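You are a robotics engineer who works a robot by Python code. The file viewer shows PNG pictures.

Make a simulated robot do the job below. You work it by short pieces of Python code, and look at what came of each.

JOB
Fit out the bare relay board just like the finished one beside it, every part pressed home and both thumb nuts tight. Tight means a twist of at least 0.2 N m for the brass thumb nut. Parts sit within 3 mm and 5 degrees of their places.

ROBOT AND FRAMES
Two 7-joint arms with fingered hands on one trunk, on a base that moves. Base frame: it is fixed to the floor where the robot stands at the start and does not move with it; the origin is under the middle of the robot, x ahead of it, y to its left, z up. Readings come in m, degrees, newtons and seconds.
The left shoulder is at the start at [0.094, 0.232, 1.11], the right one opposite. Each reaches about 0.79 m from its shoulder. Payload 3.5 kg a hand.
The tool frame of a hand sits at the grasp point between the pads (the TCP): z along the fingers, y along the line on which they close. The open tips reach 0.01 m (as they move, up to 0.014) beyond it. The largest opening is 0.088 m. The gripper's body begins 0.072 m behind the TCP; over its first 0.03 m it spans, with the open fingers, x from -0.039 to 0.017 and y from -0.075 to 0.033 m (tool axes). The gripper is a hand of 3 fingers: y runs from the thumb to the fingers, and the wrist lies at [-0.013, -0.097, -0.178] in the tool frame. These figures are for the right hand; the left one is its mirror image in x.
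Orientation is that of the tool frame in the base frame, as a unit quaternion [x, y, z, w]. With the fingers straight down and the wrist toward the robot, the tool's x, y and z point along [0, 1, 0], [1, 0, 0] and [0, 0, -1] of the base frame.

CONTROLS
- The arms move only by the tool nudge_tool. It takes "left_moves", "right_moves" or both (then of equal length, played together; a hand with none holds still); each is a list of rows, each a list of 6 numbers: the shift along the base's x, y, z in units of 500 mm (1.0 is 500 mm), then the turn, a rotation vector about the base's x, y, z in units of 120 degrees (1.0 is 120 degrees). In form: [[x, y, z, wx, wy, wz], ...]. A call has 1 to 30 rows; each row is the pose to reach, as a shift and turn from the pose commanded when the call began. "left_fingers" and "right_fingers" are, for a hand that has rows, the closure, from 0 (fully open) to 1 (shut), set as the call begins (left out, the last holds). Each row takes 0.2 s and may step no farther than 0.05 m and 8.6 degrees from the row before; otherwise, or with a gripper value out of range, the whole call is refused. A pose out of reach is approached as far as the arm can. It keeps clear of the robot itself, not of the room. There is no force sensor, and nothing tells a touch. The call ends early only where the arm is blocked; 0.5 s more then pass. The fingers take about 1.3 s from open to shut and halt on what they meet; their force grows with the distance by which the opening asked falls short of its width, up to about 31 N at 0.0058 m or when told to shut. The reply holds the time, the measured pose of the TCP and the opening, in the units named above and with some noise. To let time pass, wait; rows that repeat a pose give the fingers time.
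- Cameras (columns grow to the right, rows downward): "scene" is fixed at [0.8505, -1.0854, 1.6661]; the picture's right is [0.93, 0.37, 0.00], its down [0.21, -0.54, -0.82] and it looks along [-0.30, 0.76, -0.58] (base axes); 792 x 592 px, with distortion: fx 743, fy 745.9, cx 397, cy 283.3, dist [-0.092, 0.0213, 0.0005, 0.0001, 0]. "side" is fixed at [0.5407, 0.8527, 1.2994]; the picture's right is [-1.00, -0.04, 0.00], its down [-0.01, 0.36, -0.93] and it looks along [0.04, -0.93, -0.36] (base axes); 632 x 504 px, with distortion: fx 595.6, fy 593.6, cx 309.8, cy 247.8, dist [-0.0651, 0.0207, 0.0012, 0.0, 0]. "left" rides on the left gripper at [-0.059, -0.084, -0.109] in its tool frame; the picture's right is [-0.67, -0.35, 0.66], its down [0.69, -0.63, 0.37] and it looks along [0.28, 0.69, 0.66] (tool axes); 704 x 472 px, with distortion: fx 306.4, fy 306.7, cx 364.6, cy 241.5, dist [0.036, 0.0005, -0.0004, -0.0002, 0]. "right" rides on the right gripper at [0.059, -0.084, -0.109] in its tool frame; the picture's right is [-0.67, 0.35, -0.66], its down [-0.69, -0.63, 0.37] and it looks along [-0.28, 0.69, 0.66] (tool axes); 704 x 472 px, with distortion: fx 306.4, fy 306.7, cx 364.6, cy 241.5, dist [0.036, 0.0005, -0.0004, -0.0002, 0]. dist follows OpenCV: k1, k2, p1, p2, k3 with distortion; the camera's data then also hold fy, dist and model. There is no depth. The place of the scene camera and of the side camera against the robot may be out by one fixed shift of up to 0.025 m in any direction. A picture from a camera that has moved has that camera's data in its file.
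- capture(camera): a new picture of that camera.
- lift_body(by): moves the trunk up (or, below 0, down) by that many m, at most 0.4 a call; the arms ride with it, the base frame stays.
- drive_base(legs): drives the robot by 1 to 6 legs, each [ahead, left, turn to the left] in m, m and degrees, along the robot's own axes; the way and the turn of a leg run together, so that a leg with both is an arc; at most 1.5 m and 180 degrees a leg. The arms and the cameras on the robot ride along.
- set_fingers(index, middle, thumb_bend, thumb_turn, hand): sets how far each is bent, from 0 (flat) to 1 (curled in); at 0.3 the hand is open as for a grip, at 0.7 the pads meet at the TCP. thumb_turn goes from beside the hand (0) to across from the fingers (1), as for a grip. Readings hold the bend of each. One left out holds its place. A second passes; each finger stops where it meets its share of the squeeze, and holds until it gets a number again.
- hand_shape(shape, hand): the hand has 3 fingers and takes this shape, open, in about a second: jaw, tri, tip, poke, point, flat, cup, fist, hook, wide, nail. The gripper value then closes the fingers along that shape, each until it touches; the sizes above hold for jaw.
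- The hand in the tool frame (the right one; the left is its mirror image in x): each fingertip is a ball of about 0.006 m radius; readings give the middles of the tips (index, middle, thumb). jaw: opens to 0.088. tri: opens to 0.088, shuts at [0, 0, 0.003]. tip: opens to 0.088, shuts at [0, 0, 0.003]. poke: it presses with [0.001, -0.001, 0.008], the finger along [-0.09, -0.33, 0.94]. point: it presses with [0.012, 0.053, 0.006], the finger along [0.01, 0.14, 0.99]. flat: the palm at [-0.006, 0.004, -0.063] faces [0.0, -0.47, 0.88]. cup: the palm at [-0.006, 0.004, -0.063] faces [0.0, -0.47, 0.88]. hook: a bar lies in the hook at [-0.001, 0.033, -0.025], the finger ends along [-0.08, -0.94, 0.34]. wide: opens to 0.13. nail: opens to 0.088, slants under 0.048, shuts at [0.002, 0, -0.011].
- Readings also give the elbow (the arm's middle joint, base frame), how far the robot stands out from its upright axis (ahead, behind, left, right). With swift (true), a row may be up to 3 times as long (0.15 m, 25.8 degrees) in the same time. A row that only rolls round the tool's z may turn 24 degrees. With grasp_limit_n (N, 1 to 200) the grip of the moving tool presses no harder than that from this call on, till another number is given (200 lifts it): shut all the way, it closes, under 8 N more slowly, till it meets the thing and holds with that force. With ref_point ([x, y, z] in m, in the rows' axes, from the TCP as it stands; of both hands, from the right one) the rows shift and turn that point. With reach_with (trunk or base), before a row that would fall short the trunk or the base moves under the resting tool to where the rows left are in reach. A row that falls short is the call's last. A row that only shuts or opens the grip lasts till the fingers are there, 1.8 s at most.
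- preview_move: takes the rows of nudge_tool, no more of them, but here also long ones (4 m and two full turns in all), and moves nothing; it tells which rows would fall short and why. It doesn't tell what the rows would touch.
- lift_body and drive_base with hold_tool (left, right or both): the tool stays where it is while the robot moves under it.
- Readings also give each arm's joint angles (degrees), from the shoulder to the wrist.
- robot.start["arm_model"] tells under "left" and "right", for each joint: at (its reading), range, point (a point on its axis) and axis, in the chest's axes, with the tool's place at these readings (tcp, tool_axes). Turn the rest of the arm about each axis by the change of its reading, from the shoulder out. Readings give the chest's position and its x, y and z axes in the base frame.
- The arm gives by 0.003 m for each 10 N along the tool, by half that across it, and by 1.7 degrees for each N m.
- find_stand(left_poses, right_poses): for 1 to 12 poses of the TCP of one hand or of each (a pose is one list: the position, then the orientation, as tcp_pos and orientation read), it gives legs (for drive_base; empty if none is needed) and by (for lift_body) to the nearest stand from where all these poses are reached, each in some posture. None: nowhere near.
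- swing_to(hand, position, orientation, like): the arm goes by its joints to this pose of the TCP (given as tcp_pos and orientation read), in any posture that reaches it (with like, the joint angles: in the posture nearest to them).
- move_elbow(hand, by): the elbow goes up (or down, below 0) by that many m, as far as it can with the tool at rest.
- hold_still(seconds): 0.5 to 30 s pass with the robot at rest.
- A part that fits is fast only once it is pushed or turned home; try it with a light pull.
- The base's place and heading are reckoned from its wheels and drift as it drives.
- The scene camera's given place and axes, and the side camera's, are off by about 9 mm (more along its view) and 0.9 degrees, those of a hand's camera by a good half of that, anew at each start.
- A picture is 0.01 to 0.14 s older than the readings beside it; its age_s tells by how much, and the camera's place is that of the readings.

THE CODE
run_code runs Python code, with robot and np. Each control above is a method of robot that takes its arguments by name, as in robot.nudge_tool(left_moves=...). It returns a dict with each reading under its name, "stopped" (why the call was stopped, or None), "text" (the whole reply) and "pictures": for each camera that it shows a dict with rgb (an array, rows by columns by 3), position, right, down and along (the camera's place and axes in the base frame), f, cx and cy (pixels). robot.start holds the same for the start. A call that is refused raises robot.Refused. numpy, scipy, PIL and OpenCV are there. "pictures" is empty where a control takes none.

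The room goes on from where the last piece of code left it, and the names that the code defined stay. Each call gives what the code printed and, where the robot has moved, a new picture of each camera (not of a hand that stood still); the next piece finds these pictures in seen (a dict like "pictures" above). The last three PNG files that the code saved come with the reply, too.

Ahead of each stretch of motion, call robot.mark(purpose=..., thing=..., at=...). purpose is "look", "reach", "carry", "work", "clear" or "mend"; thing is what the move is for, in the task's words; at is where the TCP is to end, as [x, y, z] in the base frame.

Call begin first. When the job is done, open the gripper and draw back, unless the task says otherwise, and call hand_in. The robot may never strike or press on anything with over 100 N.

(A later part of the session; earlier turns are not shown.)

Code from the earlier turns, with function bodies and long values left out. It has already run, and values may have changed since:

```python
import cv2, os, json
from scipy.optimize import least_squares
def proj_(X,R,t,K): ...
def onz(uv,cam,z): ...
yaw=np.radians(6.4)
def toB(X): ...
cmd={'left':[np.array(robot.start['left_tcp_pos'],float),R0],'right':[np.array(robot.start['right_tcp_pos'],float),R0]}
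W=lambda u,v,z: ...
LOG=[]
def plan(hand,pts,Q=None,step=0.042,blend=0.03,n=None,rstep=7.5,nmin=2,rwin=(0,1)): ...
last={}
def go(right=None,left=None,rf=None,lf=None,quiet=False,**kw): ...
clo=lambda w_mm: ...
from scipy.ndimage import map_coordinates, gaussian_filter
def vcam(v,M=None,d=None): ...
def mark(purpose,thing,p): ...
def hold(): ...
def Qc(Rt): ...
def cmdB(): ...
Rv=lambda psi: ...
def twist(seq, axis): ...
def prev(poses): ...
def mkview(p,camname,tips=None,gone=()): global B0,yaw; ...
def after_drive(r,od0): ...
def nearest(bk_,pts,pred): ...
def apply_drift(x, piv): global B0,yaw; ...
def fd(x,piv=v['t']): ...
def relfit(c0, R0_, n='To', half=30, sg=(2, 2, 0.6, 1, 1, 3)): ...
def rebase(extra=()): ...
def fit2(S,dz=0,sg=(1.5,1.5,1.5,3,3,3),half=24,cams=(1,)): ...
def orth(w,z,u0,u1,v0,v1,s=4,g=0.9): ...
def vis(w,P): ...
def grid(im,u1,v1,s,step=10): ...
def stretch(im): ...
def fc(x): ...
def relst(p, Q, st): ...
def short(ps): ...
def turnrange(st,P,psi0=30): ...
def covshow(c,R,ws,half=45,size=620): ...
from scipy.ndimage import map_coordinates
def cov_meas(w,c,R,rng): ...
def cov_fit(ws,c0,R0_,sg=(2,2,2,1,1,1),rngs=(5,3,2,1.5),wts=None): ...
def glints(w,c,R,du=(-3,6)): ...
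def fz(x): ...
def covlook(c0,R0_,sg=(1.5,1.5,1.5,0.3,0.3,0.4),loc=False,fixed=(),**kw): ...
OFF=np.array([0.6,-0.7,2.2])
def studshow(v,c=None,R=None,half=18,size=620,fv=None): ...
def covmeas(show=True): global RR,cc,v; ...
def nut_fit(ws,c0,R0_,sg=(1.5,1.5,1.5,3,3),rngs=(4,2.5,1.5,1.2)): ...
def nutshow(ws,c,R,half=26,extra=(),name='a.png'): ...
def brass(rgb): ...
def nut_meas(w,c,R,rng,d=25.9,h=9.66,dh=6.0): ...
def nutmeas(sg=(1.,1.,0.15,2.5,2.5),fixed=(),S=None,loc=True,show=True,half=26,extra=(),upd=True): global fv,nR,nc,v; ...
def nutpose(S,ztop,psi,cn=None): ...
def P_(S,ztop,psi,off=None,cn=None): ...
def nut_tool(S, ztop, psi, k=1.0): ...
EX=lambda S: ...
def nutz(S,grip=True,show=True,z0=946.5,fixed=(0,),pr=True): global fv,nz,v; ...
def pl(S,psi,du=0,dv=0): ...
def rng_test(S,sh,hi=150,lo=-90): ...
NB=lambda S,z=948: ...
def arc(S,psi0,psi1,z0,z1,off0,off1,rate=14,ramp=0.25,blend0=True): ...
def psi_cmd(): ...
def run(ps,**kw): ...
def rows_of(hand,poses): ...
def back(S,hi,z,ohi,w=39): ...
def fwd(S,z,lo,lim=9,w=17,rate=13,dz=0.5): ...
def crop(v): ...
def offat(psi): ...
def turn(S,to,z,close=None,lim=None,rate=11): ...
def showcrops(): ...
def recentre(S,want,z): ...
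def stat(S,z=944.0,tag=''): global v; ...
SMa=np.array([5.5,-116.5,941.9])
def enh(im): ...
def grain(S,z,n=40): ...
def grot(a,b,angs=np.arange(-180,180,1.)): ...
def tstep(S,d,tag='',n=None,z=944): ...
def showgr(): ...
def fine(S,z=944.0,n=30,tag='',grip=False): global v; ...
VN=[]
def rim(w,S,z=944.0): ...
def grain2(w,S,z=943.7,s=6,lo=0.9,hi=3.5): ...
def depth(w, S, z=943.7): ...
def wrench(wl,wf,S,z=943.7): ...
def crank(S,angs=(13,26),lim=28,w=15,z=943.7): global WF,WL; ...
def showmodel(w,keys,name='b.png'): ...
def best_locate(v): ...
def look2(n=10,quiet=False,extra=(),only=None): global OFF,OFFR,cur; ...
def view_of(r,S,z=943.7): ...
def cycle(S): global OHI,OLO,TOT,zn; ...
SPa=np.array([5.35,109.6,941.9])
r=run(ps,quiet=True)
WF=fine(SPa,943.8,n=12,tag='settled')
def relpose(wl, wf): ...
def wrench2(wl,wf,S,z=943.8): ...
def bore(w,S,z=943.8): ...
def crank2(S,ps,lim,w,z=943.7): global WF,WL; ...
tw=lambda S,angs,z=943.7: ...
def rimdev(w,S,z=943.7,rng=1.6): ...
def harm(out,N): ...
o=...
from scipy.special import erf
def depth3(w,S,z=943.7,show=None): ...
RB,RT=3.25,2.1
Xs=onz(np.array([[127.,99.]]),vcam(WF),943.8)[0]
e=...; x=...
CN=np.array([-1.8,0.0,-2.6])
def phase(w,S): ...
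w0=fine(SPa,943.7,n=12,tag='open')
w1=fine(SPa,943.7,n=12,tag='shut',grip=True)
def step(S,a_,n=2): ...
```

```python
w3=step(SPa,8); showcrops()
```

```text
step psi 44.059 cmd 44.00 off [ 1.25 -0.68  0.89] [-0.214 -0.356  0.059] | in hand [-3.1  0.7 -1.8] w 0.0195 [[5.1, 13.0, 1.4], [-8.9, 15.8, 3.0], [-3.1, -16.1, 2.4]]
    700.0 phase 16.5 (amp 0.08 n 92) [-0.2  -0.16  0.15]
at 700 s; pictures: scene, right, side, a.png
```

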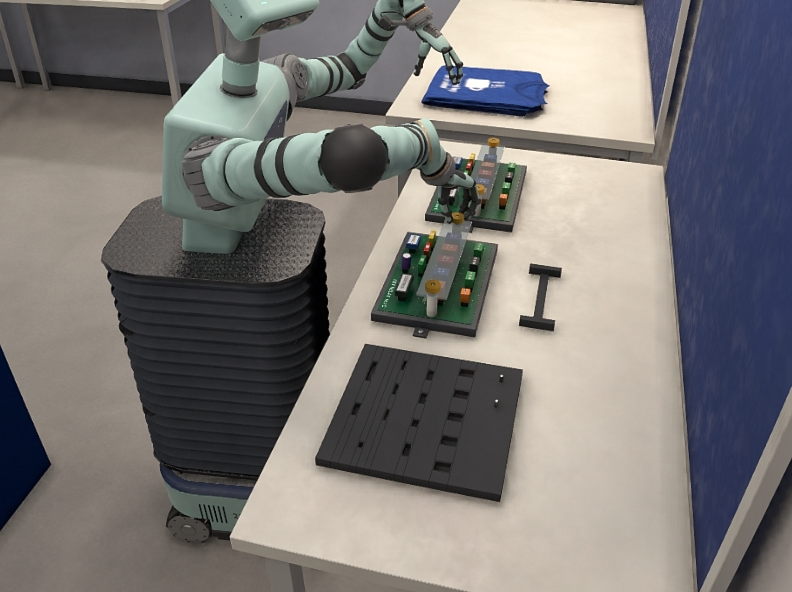

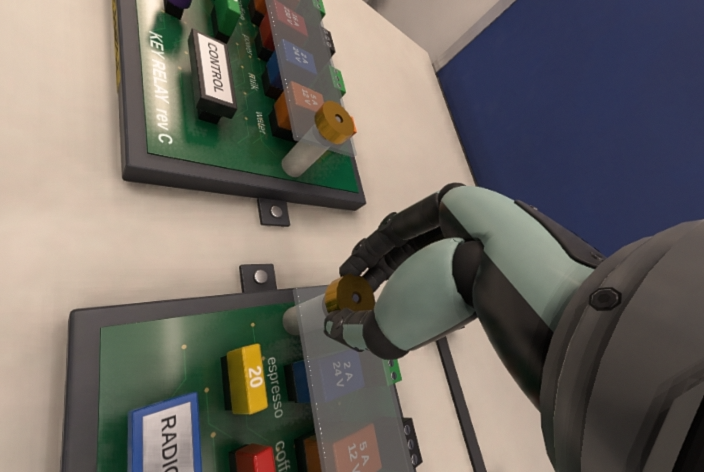

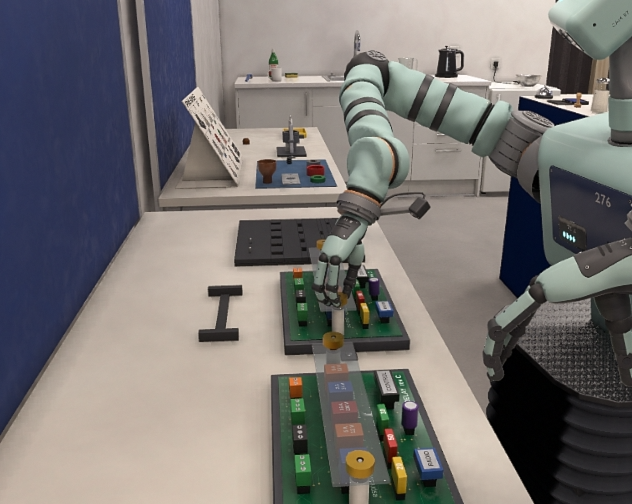

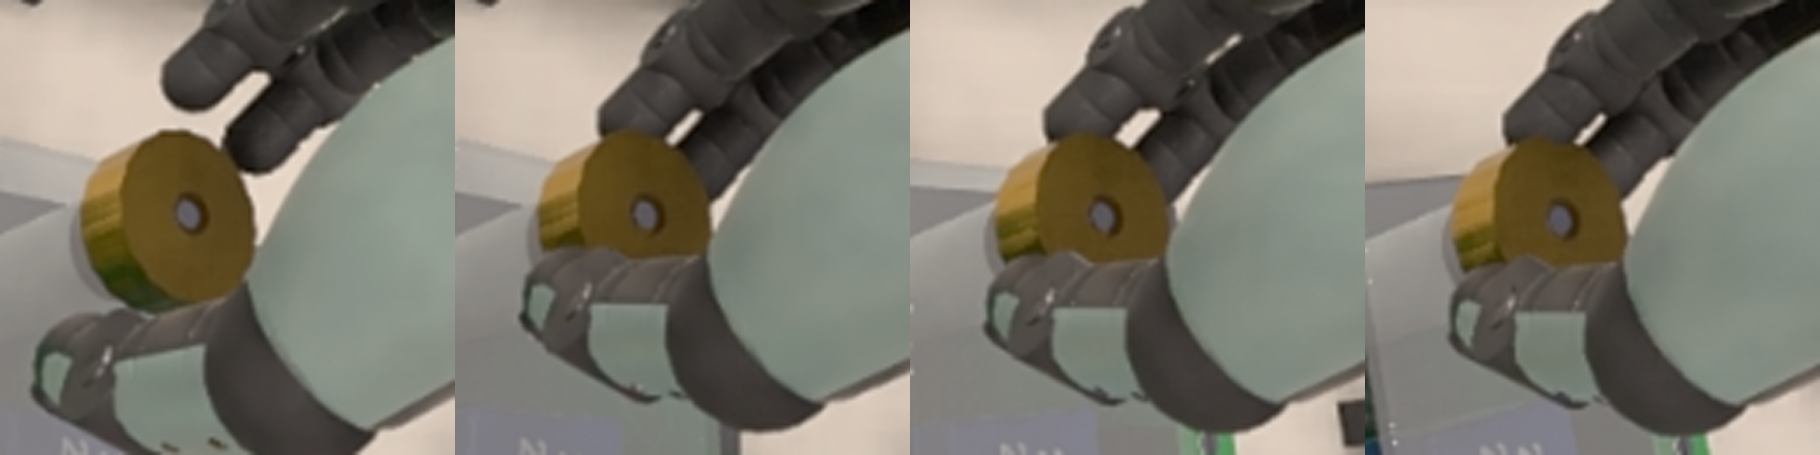

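```python
w4=step(SPa,6,n=1)
go(right=hold(),rf=clo(38),quiet=True); w5=fine(SPa,943.7,n=12,tag='open'); print(phase(w5,SPa),LOG[-1]['er'].round(2))
print(wrench(w4,w5,SPa)); print(wrench2(w4,w5,SPa)); showcrops()
```

```text
step psi 38.182 cmd 38.00 off [0.6  0.93 0.99] [-0.324 -0.113  0.182] | in hand [-4.8  0.2 -1.7] w 0.0176 [[5.2, 12.2, 3.2], [-8.9, 15.8, 3.0], [2.9, -14.6, 2.1]]
    700.7 phase 14.6 (amp 0.13 n 53) [-0.26  0.01  0.13]
open psi 38.065 cmd 38.00 off [ 2.38 -1.09  0.76] [-0.389 -0.117  0.065] | in hand [-2.1  0.  -1.9] w 0.038 [[4.9, 24.8, 3.8], [-8.9, 24.4, 2.3], [-0.1, -26.1, 2.0]]
phase 14.0 (amp 0.11 n 201) [-0.31 -0.09  0.13]
force [-11.8  13.5   0.7] N, rot [0.064 0.005 0.117] deg, twist about the stud 0.070 N m, nut in hand [-4.8  0.2 -1.7]
force [-9.5 11.8  0. ] rot [0.123 0.035 0.177] ±0.008 (226, 0.21) twist 0.134 N m | by the camera data: shift [-3.7  1.2 -0.3] rot [0.16 0.05 0.02]
at 702 s; pictures: scene, right, side, a.png
```

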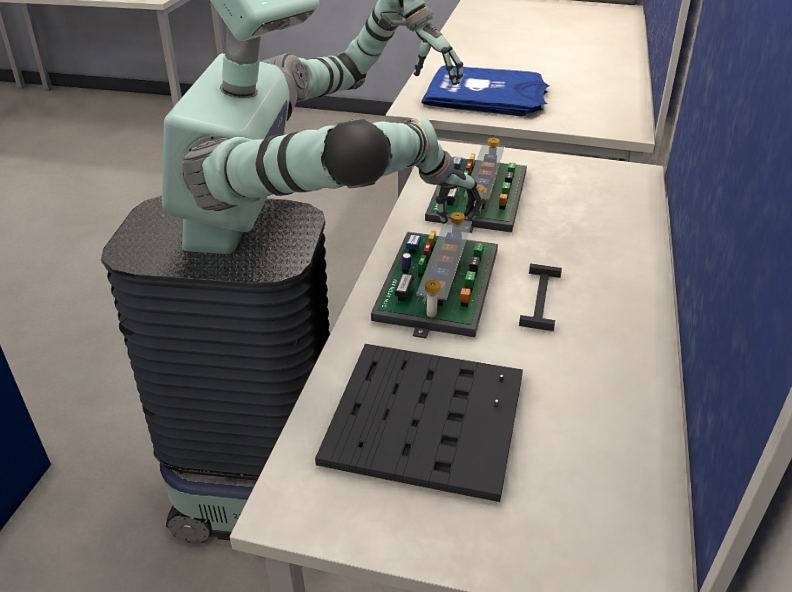

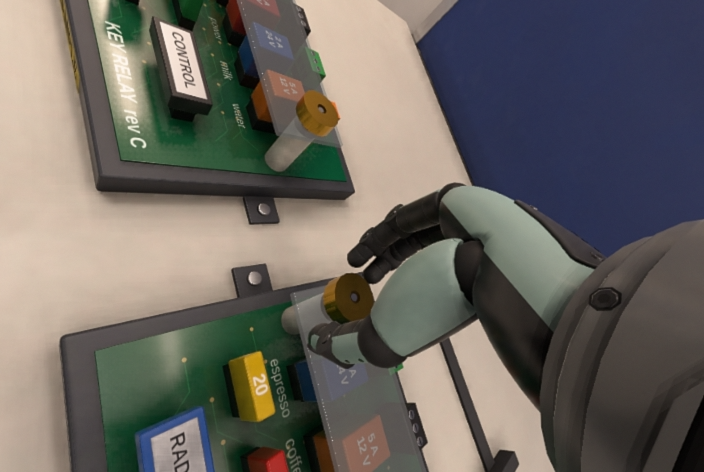

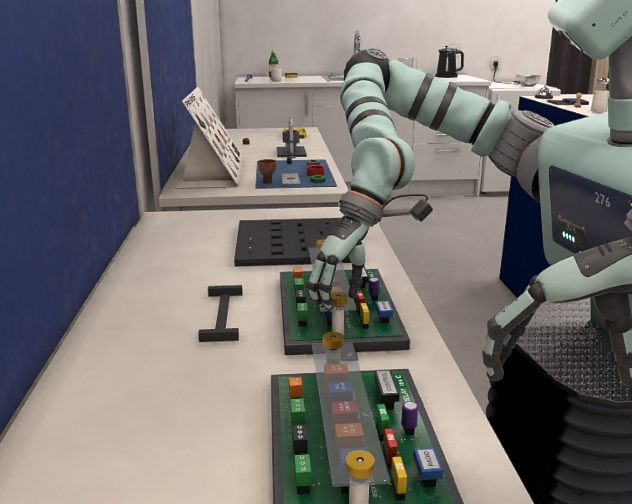

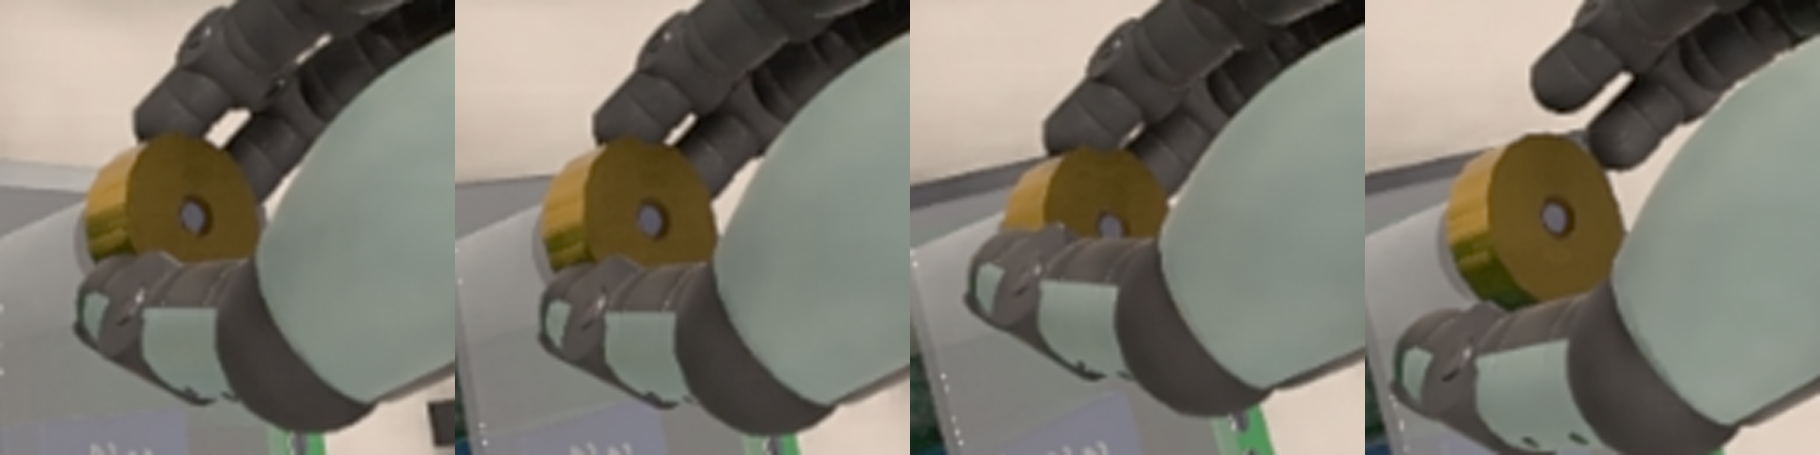

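```python
print(psi_cmd(), cmdB(), CN)
print({k:v for k,v in last.items() if k not in ('pictures','text')})
```

```text
37.99999999999999 [  1.6588 112.3159 941.    ] [-1.8  0.  -2.6]
{'stopped': None, 'time_s': 702.0, 'left_tcp_pos': [0.3708, 0.4584, 1.0608], 'left_orientation': [0.766, 0.643, -0.002, 0.002], 'left_grip_width': 0.0878, 'left_shape': 'jaw', 'left_bend': [0.3, 0.3, 0.3, 0.97], 'left_fingertips': [[-0.0052, 0.0497, 0.0021], [0.0081, 0.0493, 0.0022], [0.0001, -0.0504, 0.0005]], 'left_joint angles': [33.8, 69.4, 28.5, 120.8, 137.5, -134.5, 62.1], 'left_elbow': [0.1116, 0.5459, 1.0142], 'right_tcp_pos': [0.539, 0.0843, 0.9405], 'right_orientation': [0.388, 0.922, -0.002, 0.002], 'right_grip_width': 0.038, 'right_shape': 'jaw', 'right_bend': [0.53, 0.53, 0.54, 1.0], 'right_fingertips': [[0.0049, 0.0248, 0.0038], [-0.0089, 0.0244, 0.0023], [-0.0001, -0.0261, 0.002]], 'right_joint angles': [119.2, 57.6, -100.4, 122.4, 80.9, -59.2, 90.3], 'right_elbow': [0.4822, -0.2631, 1.2255], "right joints allow a turn about the tool's z of": [110.0, -120.0], 'trunk travel left (down, up)': [-0.176, 0.279], 'robot x, y, heading': [0.0579, 0.0016, 15.0], 'stands out': [0.539, 0.242, 0.589, 0.433], 'chest position': [0.0944, 0.0108, 1.094], 'chest axes': [[0.9453, 0.2506, -0.2088], [-0.2565, 0.9665, -0.0011], [0.2016, 0.0546, 0.978]]}
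at 702 s; pictures: none, as the robot has not moved
```

```python
w0=fine(SPa,943.7,n=12,tag='pre'); print(phase(w0,SPa))
robot.mark(purpose='work',thing='second brass thumb nut: tighten',at=[float(x) for x in cmd['right'][0]])
crank2(SPa,tw(SPa,(0,10,20,30)),28,15); print(phase(WF,SPa))
```

```text
pre psi 38.059 cmd 38.00 off [ 2.42 -1.07  0.7 ] [-0.409 -0.107  0.06 ] | in hand [-2.1 -0.  -2. ] w 0.038 [[4.9, 24.8, 3.8], [-8.9, 24.4, 2.3], [-0.1, -26.1, 2.0]]
phase 14.3 (amp 0.10 n 203)
open psi 8.324 cmd 8.00 off [ 2.15 -2.   -0.14] [-0.186  0.008  0.324] | in hand [-1.2  0.4 -2.8] w 0.0385 [[5.0, 25.1, 3.4], [-8.7, 24.3, 4.2], [0.6, -26.0, 2.3]]
t 703.9 705.3 tips [[5.9, 11.8, 2.1], [-8.9, 18.2, 3.6], [1.3, -12.6, 1.8]] (157, 0.1)
  model: force [-11.9  30.7   1.2] N, rot [ 0.188 -0.051  0.396] deg, twist about the stud 0.229 N m, nut in hand [-6.   1.4 -2.5]
  track: force [-10.1  26.6   0.2] rot [ 0.273 -0.161  0.382] ±0.010 (174, 0.34) twist 0.207 N m | by the camera data: shift [-2.7  3.6 -0.5] rot [ 0.1  -0.06  0.35]
  model: force [-11.8  30.7   1.1] N, rot [ 0.177 -0.055  0.399] deg, twist about the stud 0.231 N m, nut in hand [-6.   1.4 -2.5]
  track: force [-10.8  26.    1.6] rot [ 0.348 -0.25   0.436] ±0.010 (155, 0.43) twist 0.241 N m | by the camera data: shift [-2.7  3.6 -0.5] rot [ 0.1  -0.06  0.35]
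 depth (np.float64(-1.38), np.float64(47.6))
phase 11.2 (amp 0.09 n 248)
at 705 s; pictures: scene, right, side
```

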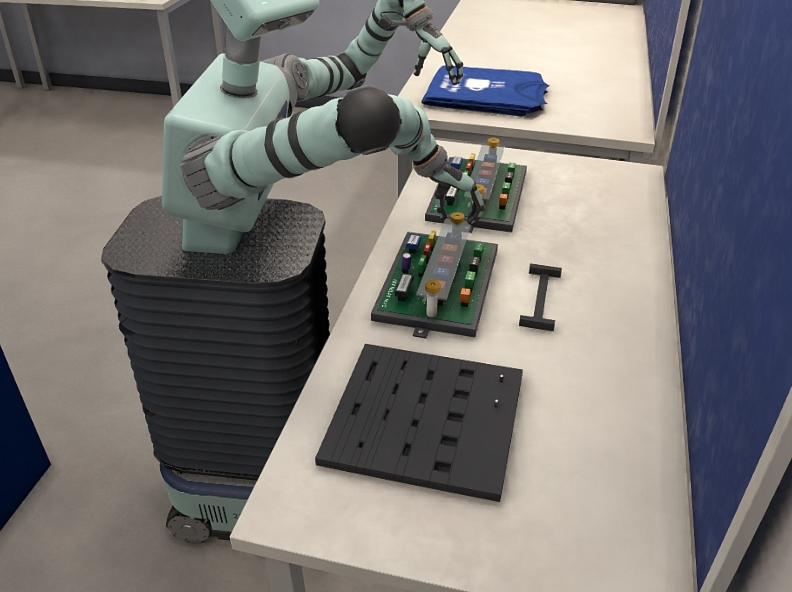

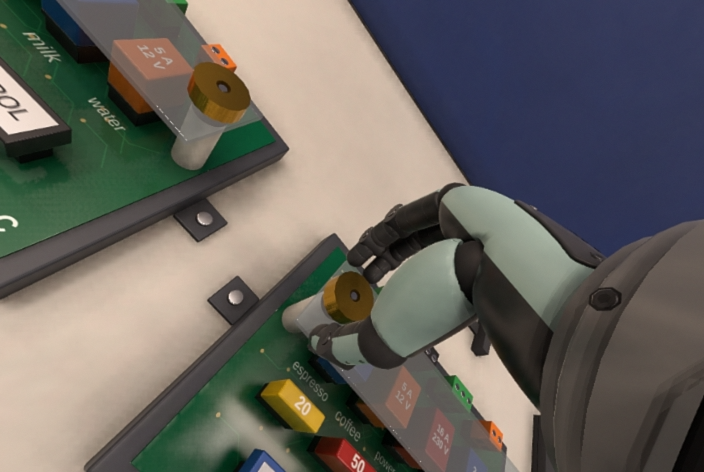

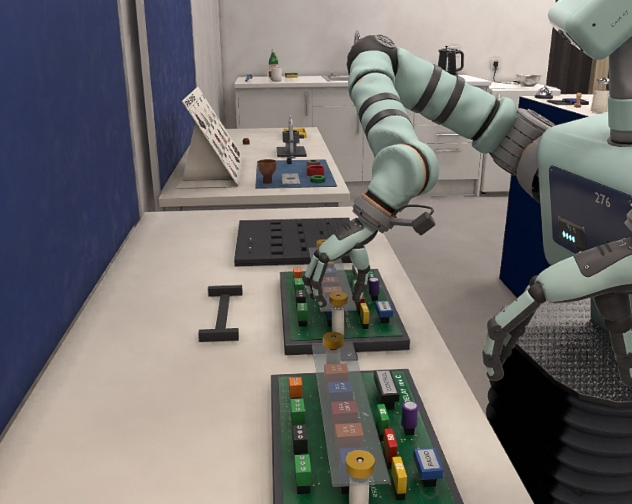

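```python
crank2(SPa,tw(SPa,(0,10,20,30)),28,15); print(phase(WF,SPa))
```

```text
open psi -21.857 cmd -22.00 off [ 1.59 -0.95  0.74] [-0.079  0.138  0.143] | in hand [-2.   1.3 -2. ] w 0.0394 [[5.2, 25.9, 3.6], [-9.3, 25.5, 2.4], [-1.4, -25.7, 1.7]]
t 707.2 708.5 tips [[3.8, 13.7, 1.4], [-8.9, 16.7, 2.8], [-3.2, -14.3, 1.1]] (161, 0.26)
  model: force [ 6.  19.3 -1.6] N, rot [0.116 0.031 0.223] deg, twist about the stud 0.108 N m, nut in hand [-5.   1.5 -2.4]
  track: force [ 4.7 16.3 -1.3] rot [ 0.192 -0.044  0.311] ±0.008 (151, 0.23) twist 0.172 N m | by the camera data: shift [ 0.3  2.3 -0.5] rot [0.11 0.07 0.35]
  model: force [ 6.  19.2 -1.6] N, rot [0.114 0.022 0.206] deg, twist about the stud 0.098 N m, nut in hand [-5.   1.5 -2.4]
  track: force [ 4.8 16.1 -1.3] rot [ 0.201 -0.038  0.3  ] ±0.008 (157, 0.22) twist 0.165 N m | by the camera data: shift [ 0.3  2.3 -0.5] rot [0.11 0.07 0.35]
 depth (np.float64(-1.4), np.float64(47.6))
phase 10.6 (amp 0.09 n 182)
at 709 s; pictures: scene, right, side
```

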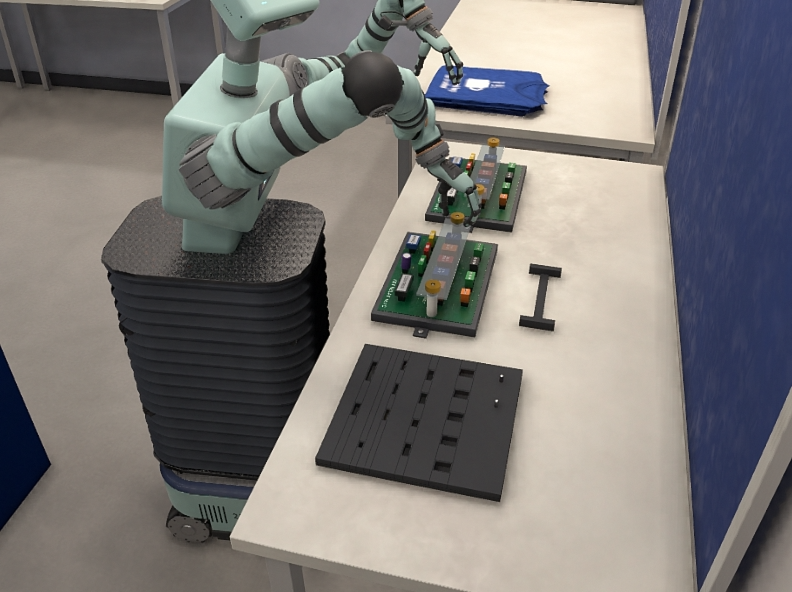

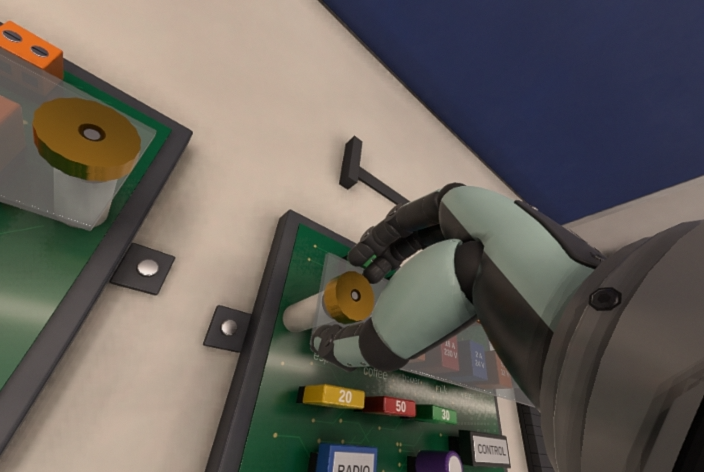

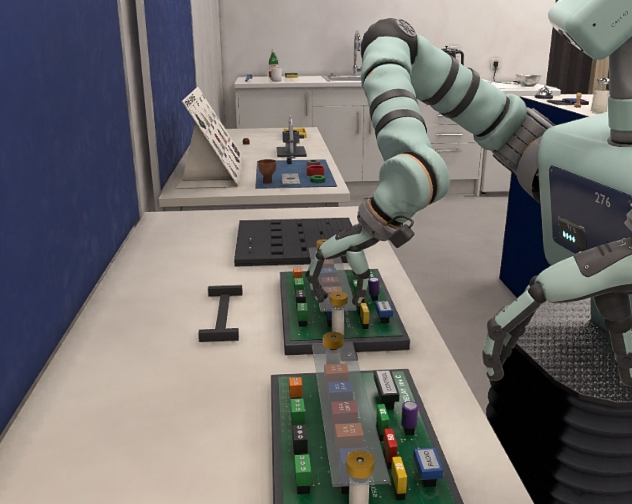

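```python
print(cmdB(), psi_cmd(), yaw, cmd['right'][0], last['right_joint angles'])
```

```text
[  3.2946 112.8539 941.    ] -22.000000000000007 0.10867454431233786 [0.5384 0.0836 0.941 ] [134.4, 36.6, -111.6, 112.4, 110.2, -89.5, 157.4]
at 709 s; pictures: none, as the robot has not moved
```

```python
p=cmdB(); endB=np.array([-110,10,1055.])
ps=plan('right',[W(p[0],p[1],1000),W(*endB)],Qc(Rv(10)),blend=0.025,step=0.03,rwin=(0.3,1))
print(len(ps),[toB(x[0])[0].__mul__(1000).round(0).tolist() for x in ps]); print(prev(ps))
mark('clear','second brass thumb nut',endB)
r=run(ps,rf=0.0,grasp_limit_n=200)
print(r['right_grip_width'],r['right_tcp_pos'])
```

```text
10 [[3.0, 113.0, 947.0], [3.0, 113.0, 965.0], [1.0, 111.0, 991.0], [-15.0, 96.0, 1009.0], [-35.0, 78.0, 1019.0], [-55.0, 60.0, 1028.0], [-75.0, 42.0, 1038.0], [-93.0, 25.0, 1047.0], [-106.0, 14.0, 1053.0], [-110.0, 10.0, 1055.0]]
right hand would fall short: row 9, 10 (row 9: joint 1, 4 at its end (1 is at the shoulder); short by 0.009 m and 2.0 degrees; another posture of the arm reaches the last pose; with reach_with the robot looks for a place from which the rows are in reach)
right fingertips at the last pose, as now bent (base frame): [[0.462, -0.019, 1.052], [0.464, -0.032, 1.052], [0.413, -0.039, 1.052]]
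Traceback (most recent call last):
  File "code337", line 5, in <module>
    r=run(ps,rf=0.0,grasp_limit_n=200)
  File "code280", line 12, in run
    tx=prev(ps); assert tx.startswith('every'),tx
                        ~~~~~~~~~~~~~^^^^^^^^^
AssertionError: right hand would fall short: row 9, 10 (row 9: joint 1, 4 at its end (1 is at the shoulder); short by 0.009 m and 2.0 degrees; another posture of the arm reaches the last pose; with reach_with the robot looks for a place from which the rows are in reach)
right fingertips at the last pose, as now bent (base frame): [[0.462, -0.019, 1.052], [0.464, -0.032, 1.052], [0.413, -0.039, 1.052]]
at 709 s; pictures: scene, side
```

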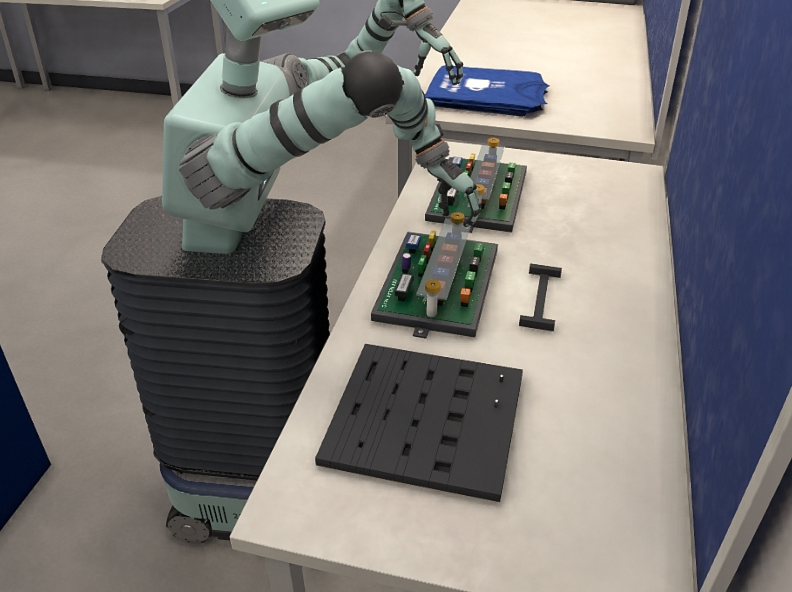

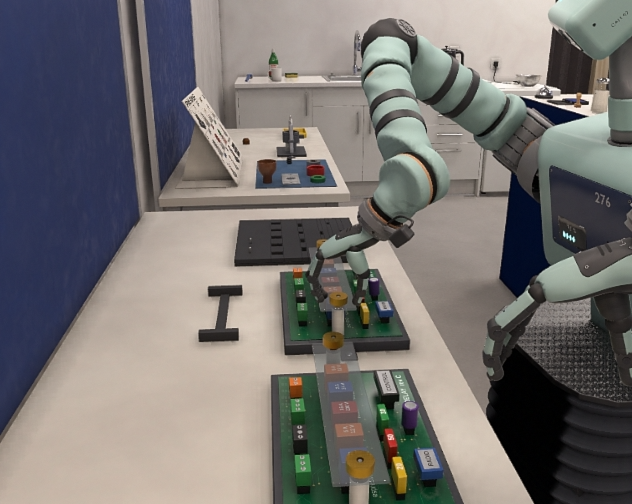

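```python
p=cmdB(); ok=None
for endB,ps_ in (([-80,-130,1050.],30),([-60,-130,1050.],40),([-50,-150,1040.],45)):
    ps=plan('right',[W(p[0],p[1],1000),W(*endB)],Qc(Rv(ps_)),blend=0.025,step=0.035,rwin=(0.2,1))
    tx=prev(ps); print(endB,ps_,len(ps),tx[:150])
    if tx.startswith('every'): ok=(endB,ps); break
print([(toB(x[0])[0]*1000).round(0).tolist() for x in ok[1]])
mark('clear','second brass thumb nut',ok[0])
r=run(ok[1],rf=0.0,grasp_limit_n=200)
print(r['right_grip_width'],r['right_tcp_pos'],r['right_joint angles'])
```

```text
[-80, -130, 1050.0] 30 12 every row is in reach
right fingertips at the last pose, as now bent (base frame): [[0.501, -0.147, 1.047], [0.508, -0.159, 1.047], [0.463, -0.183, 1.
[[3.0, 113.0, 948.0], [3.0, 113.0, 966.0], [2.0, 108.0, 993.0], [-8.0, 80.0, 1007.0], [-19.0, 48.0, 1013.0], [-30.0, 15.0, 1020.0], [-41.0, -17.0, 1027.0], [-52.0, -50.0, 1033.0], [-63.0, -81.0, 1040.0], [-72.0, -107.0, 1045.0], [-78.0, -124.0, 1049.0], [-80.0, -130.0, 1050.0]]
t=711.5 stop None cmdB [ -80. -130. 1050.] err [ 0.9 -0.  -0.7] rot [-0.08  0.14  0.33] w 0.0785
0.0785 [0.4829, -0.1668, 1.0493] [165.5, 121.3, -127.5, 143.6, 118.2, -84.0, 58.4]
at 712 s; pictures: scene, right, side
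```

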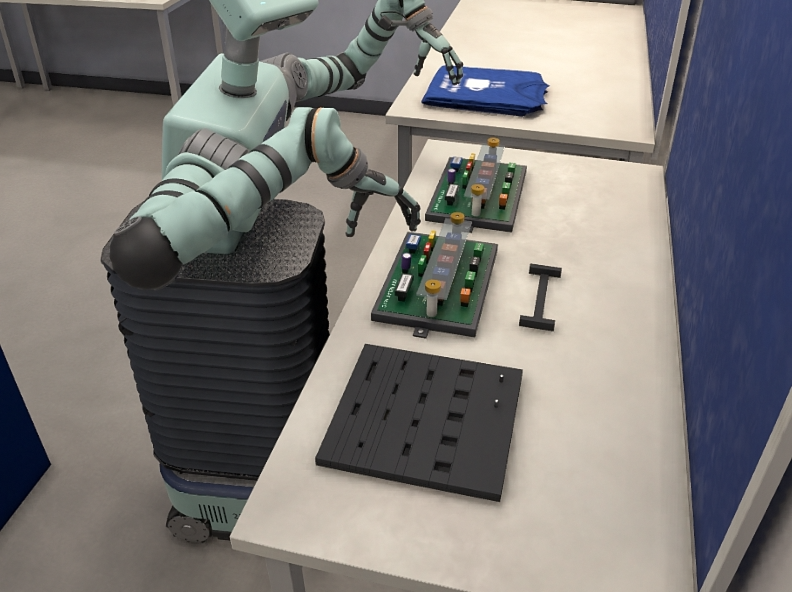

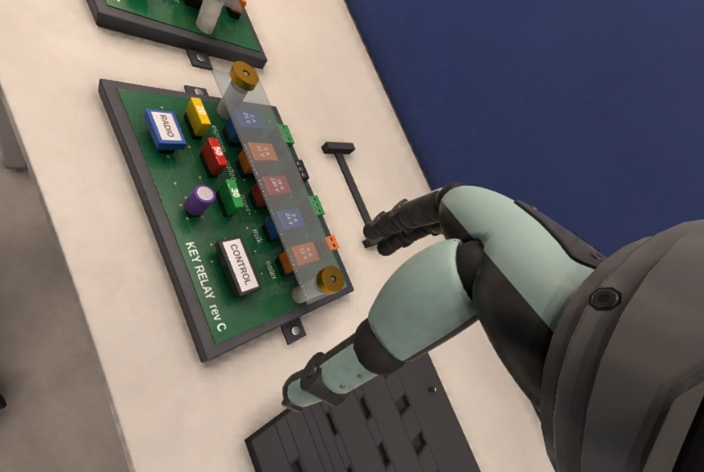

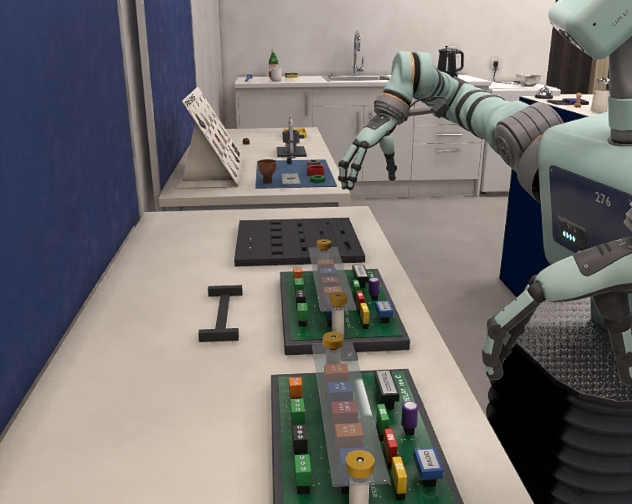

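```python
from PIL import Image
def avg(cam,n=8):
    return np.mean([robot.capture(camera=cam)['pictures'][cam]['rgb'].astype(np.float32) for i in range(n)],0)
A={c:avg(c) for c in ('scene','side','right','left')}
def zm(c,x0,y0,x1,y1,s): 
    im=np.clip(255*(A[c][y0:y1,x0:x1]/255)**0.8,0,255).astype(np.uint8); return cv2.resize(im,None,fx=s,fy=s,interpolation=cv2.INTER_CUBIC)
Image.fromarray(zm('scene',360,125,570,345,5)).save('f1.png')
Image.fromarray(zm('side',260,225,470,504,4)).save('f2.png')
a_=zm('right',90,40,370,370,3); b_=cv2.resize(np.clip(255*(A['left']/255)**0.8,0,255).astype(np.uint8),None,fx=990/472,fy=990/472,interpolation=cv2.INTER_CUBIC)
Image.fromarray(np.hstack([a_,b_[:990]])).save('f3.png')
r=robot.capture(camera='right'); print(r['right_grip_width'],r['left_grip_width'],r['time_s'])
```

```text
Traceback (most recent call last):
  File "code339", line 11, in <module>
    r=robot.capture(camera='right'); print(r['right_grip_width'],r['left_grip_width'],r['time_s'])
                                           ~^^^^^^^^^^^^^^^^^^^^
KeyError: 'right_grip_width'
at 717 s; pictures: f1.png, f2.png
```

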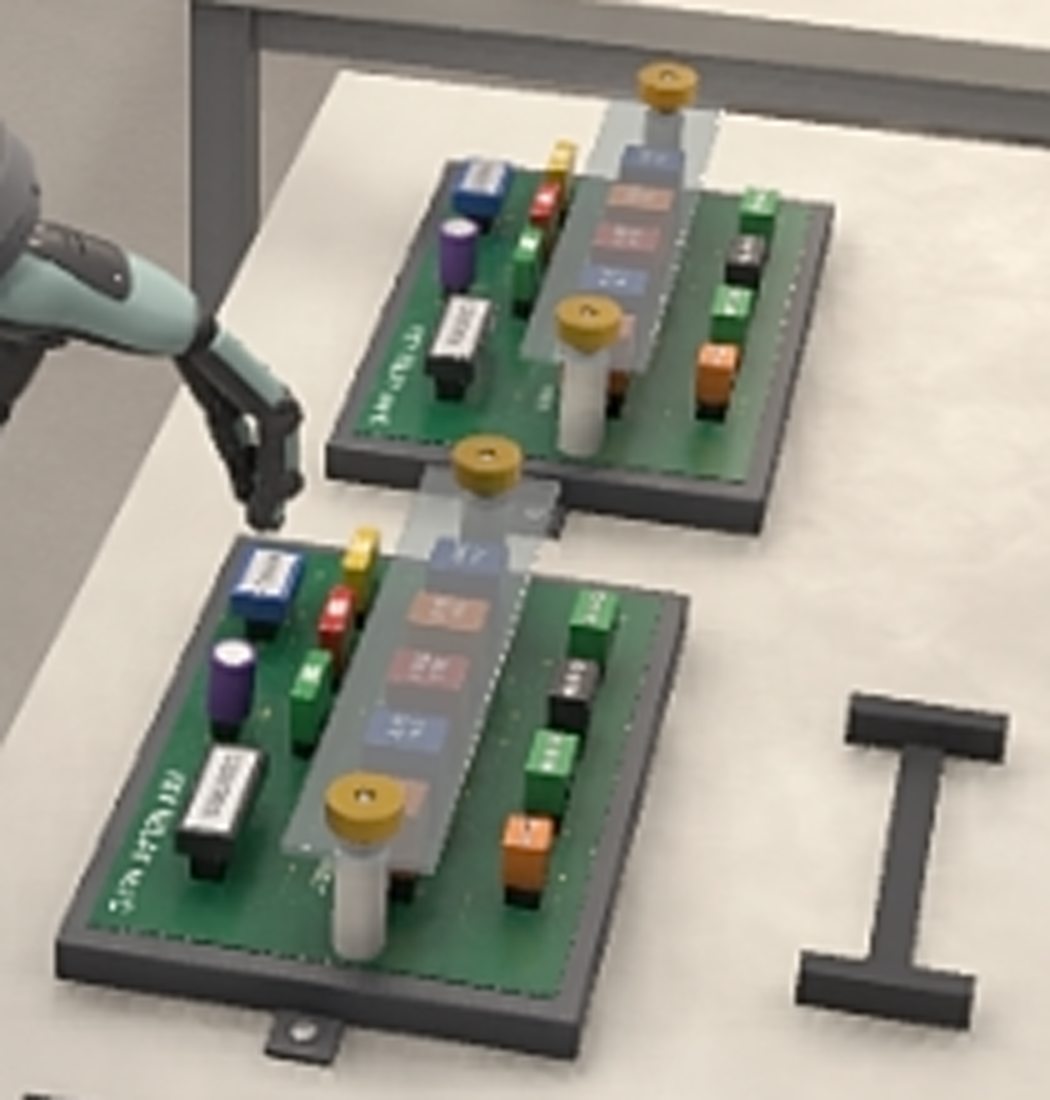

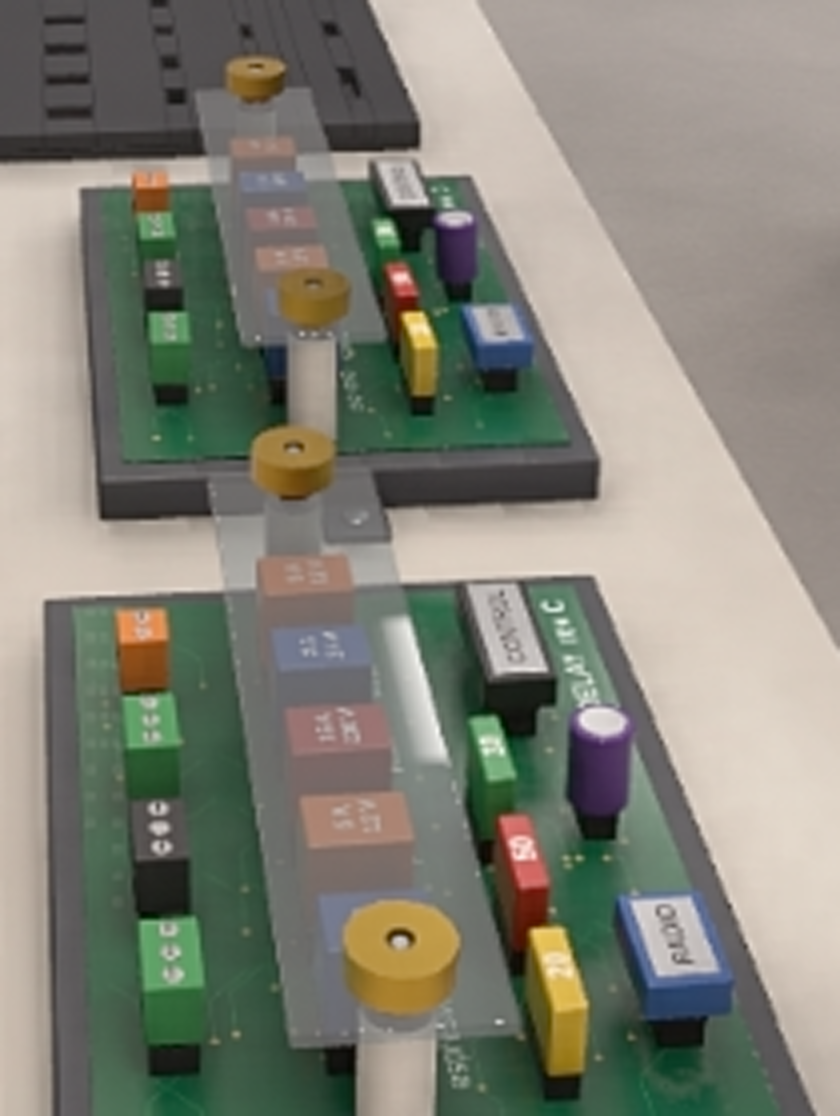

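View f3.png

```text
The path f3.png is not an absolute path, it should start with `/`. Maybe you meant /f3.png?
```

```python
Image.fromarray(a_).save('g1.png'); Image.fromarray(b_).save('g2.png')
```

```text
at 717 s; pictures: g1.png, g2.png
```

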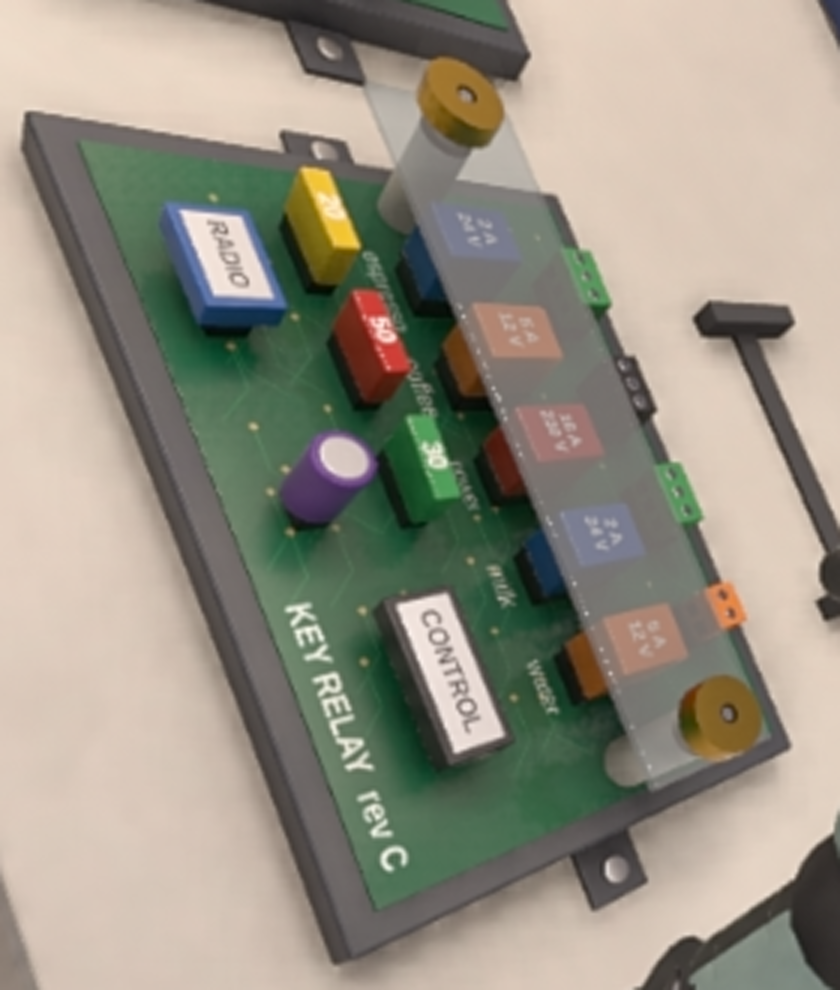

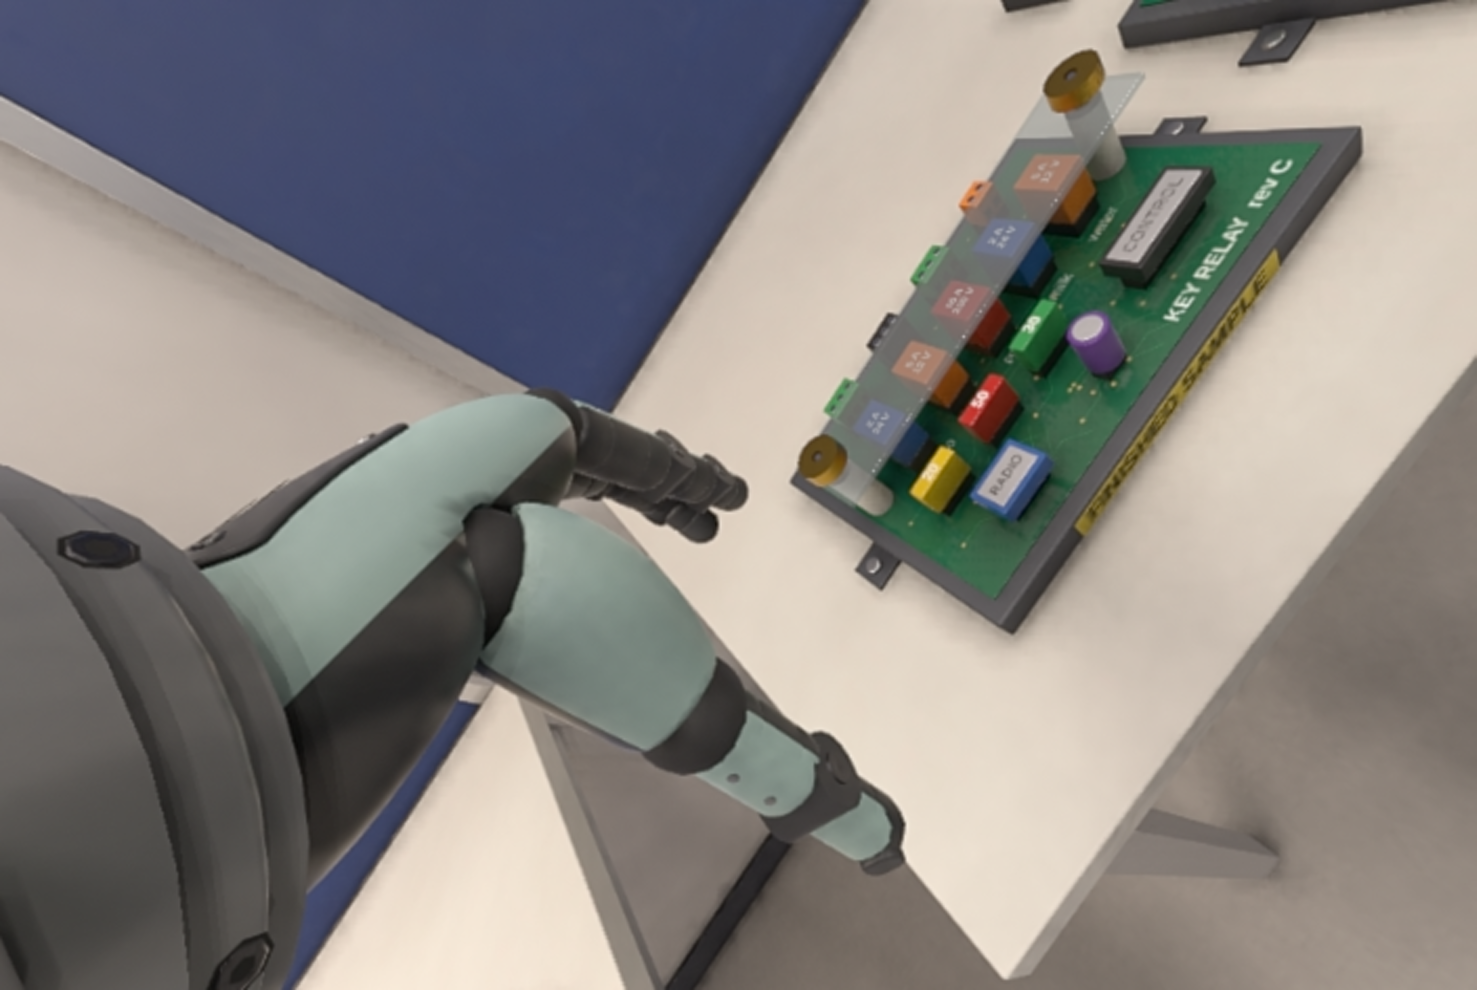

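Request:
hand_in()

```text
Handed in.
```

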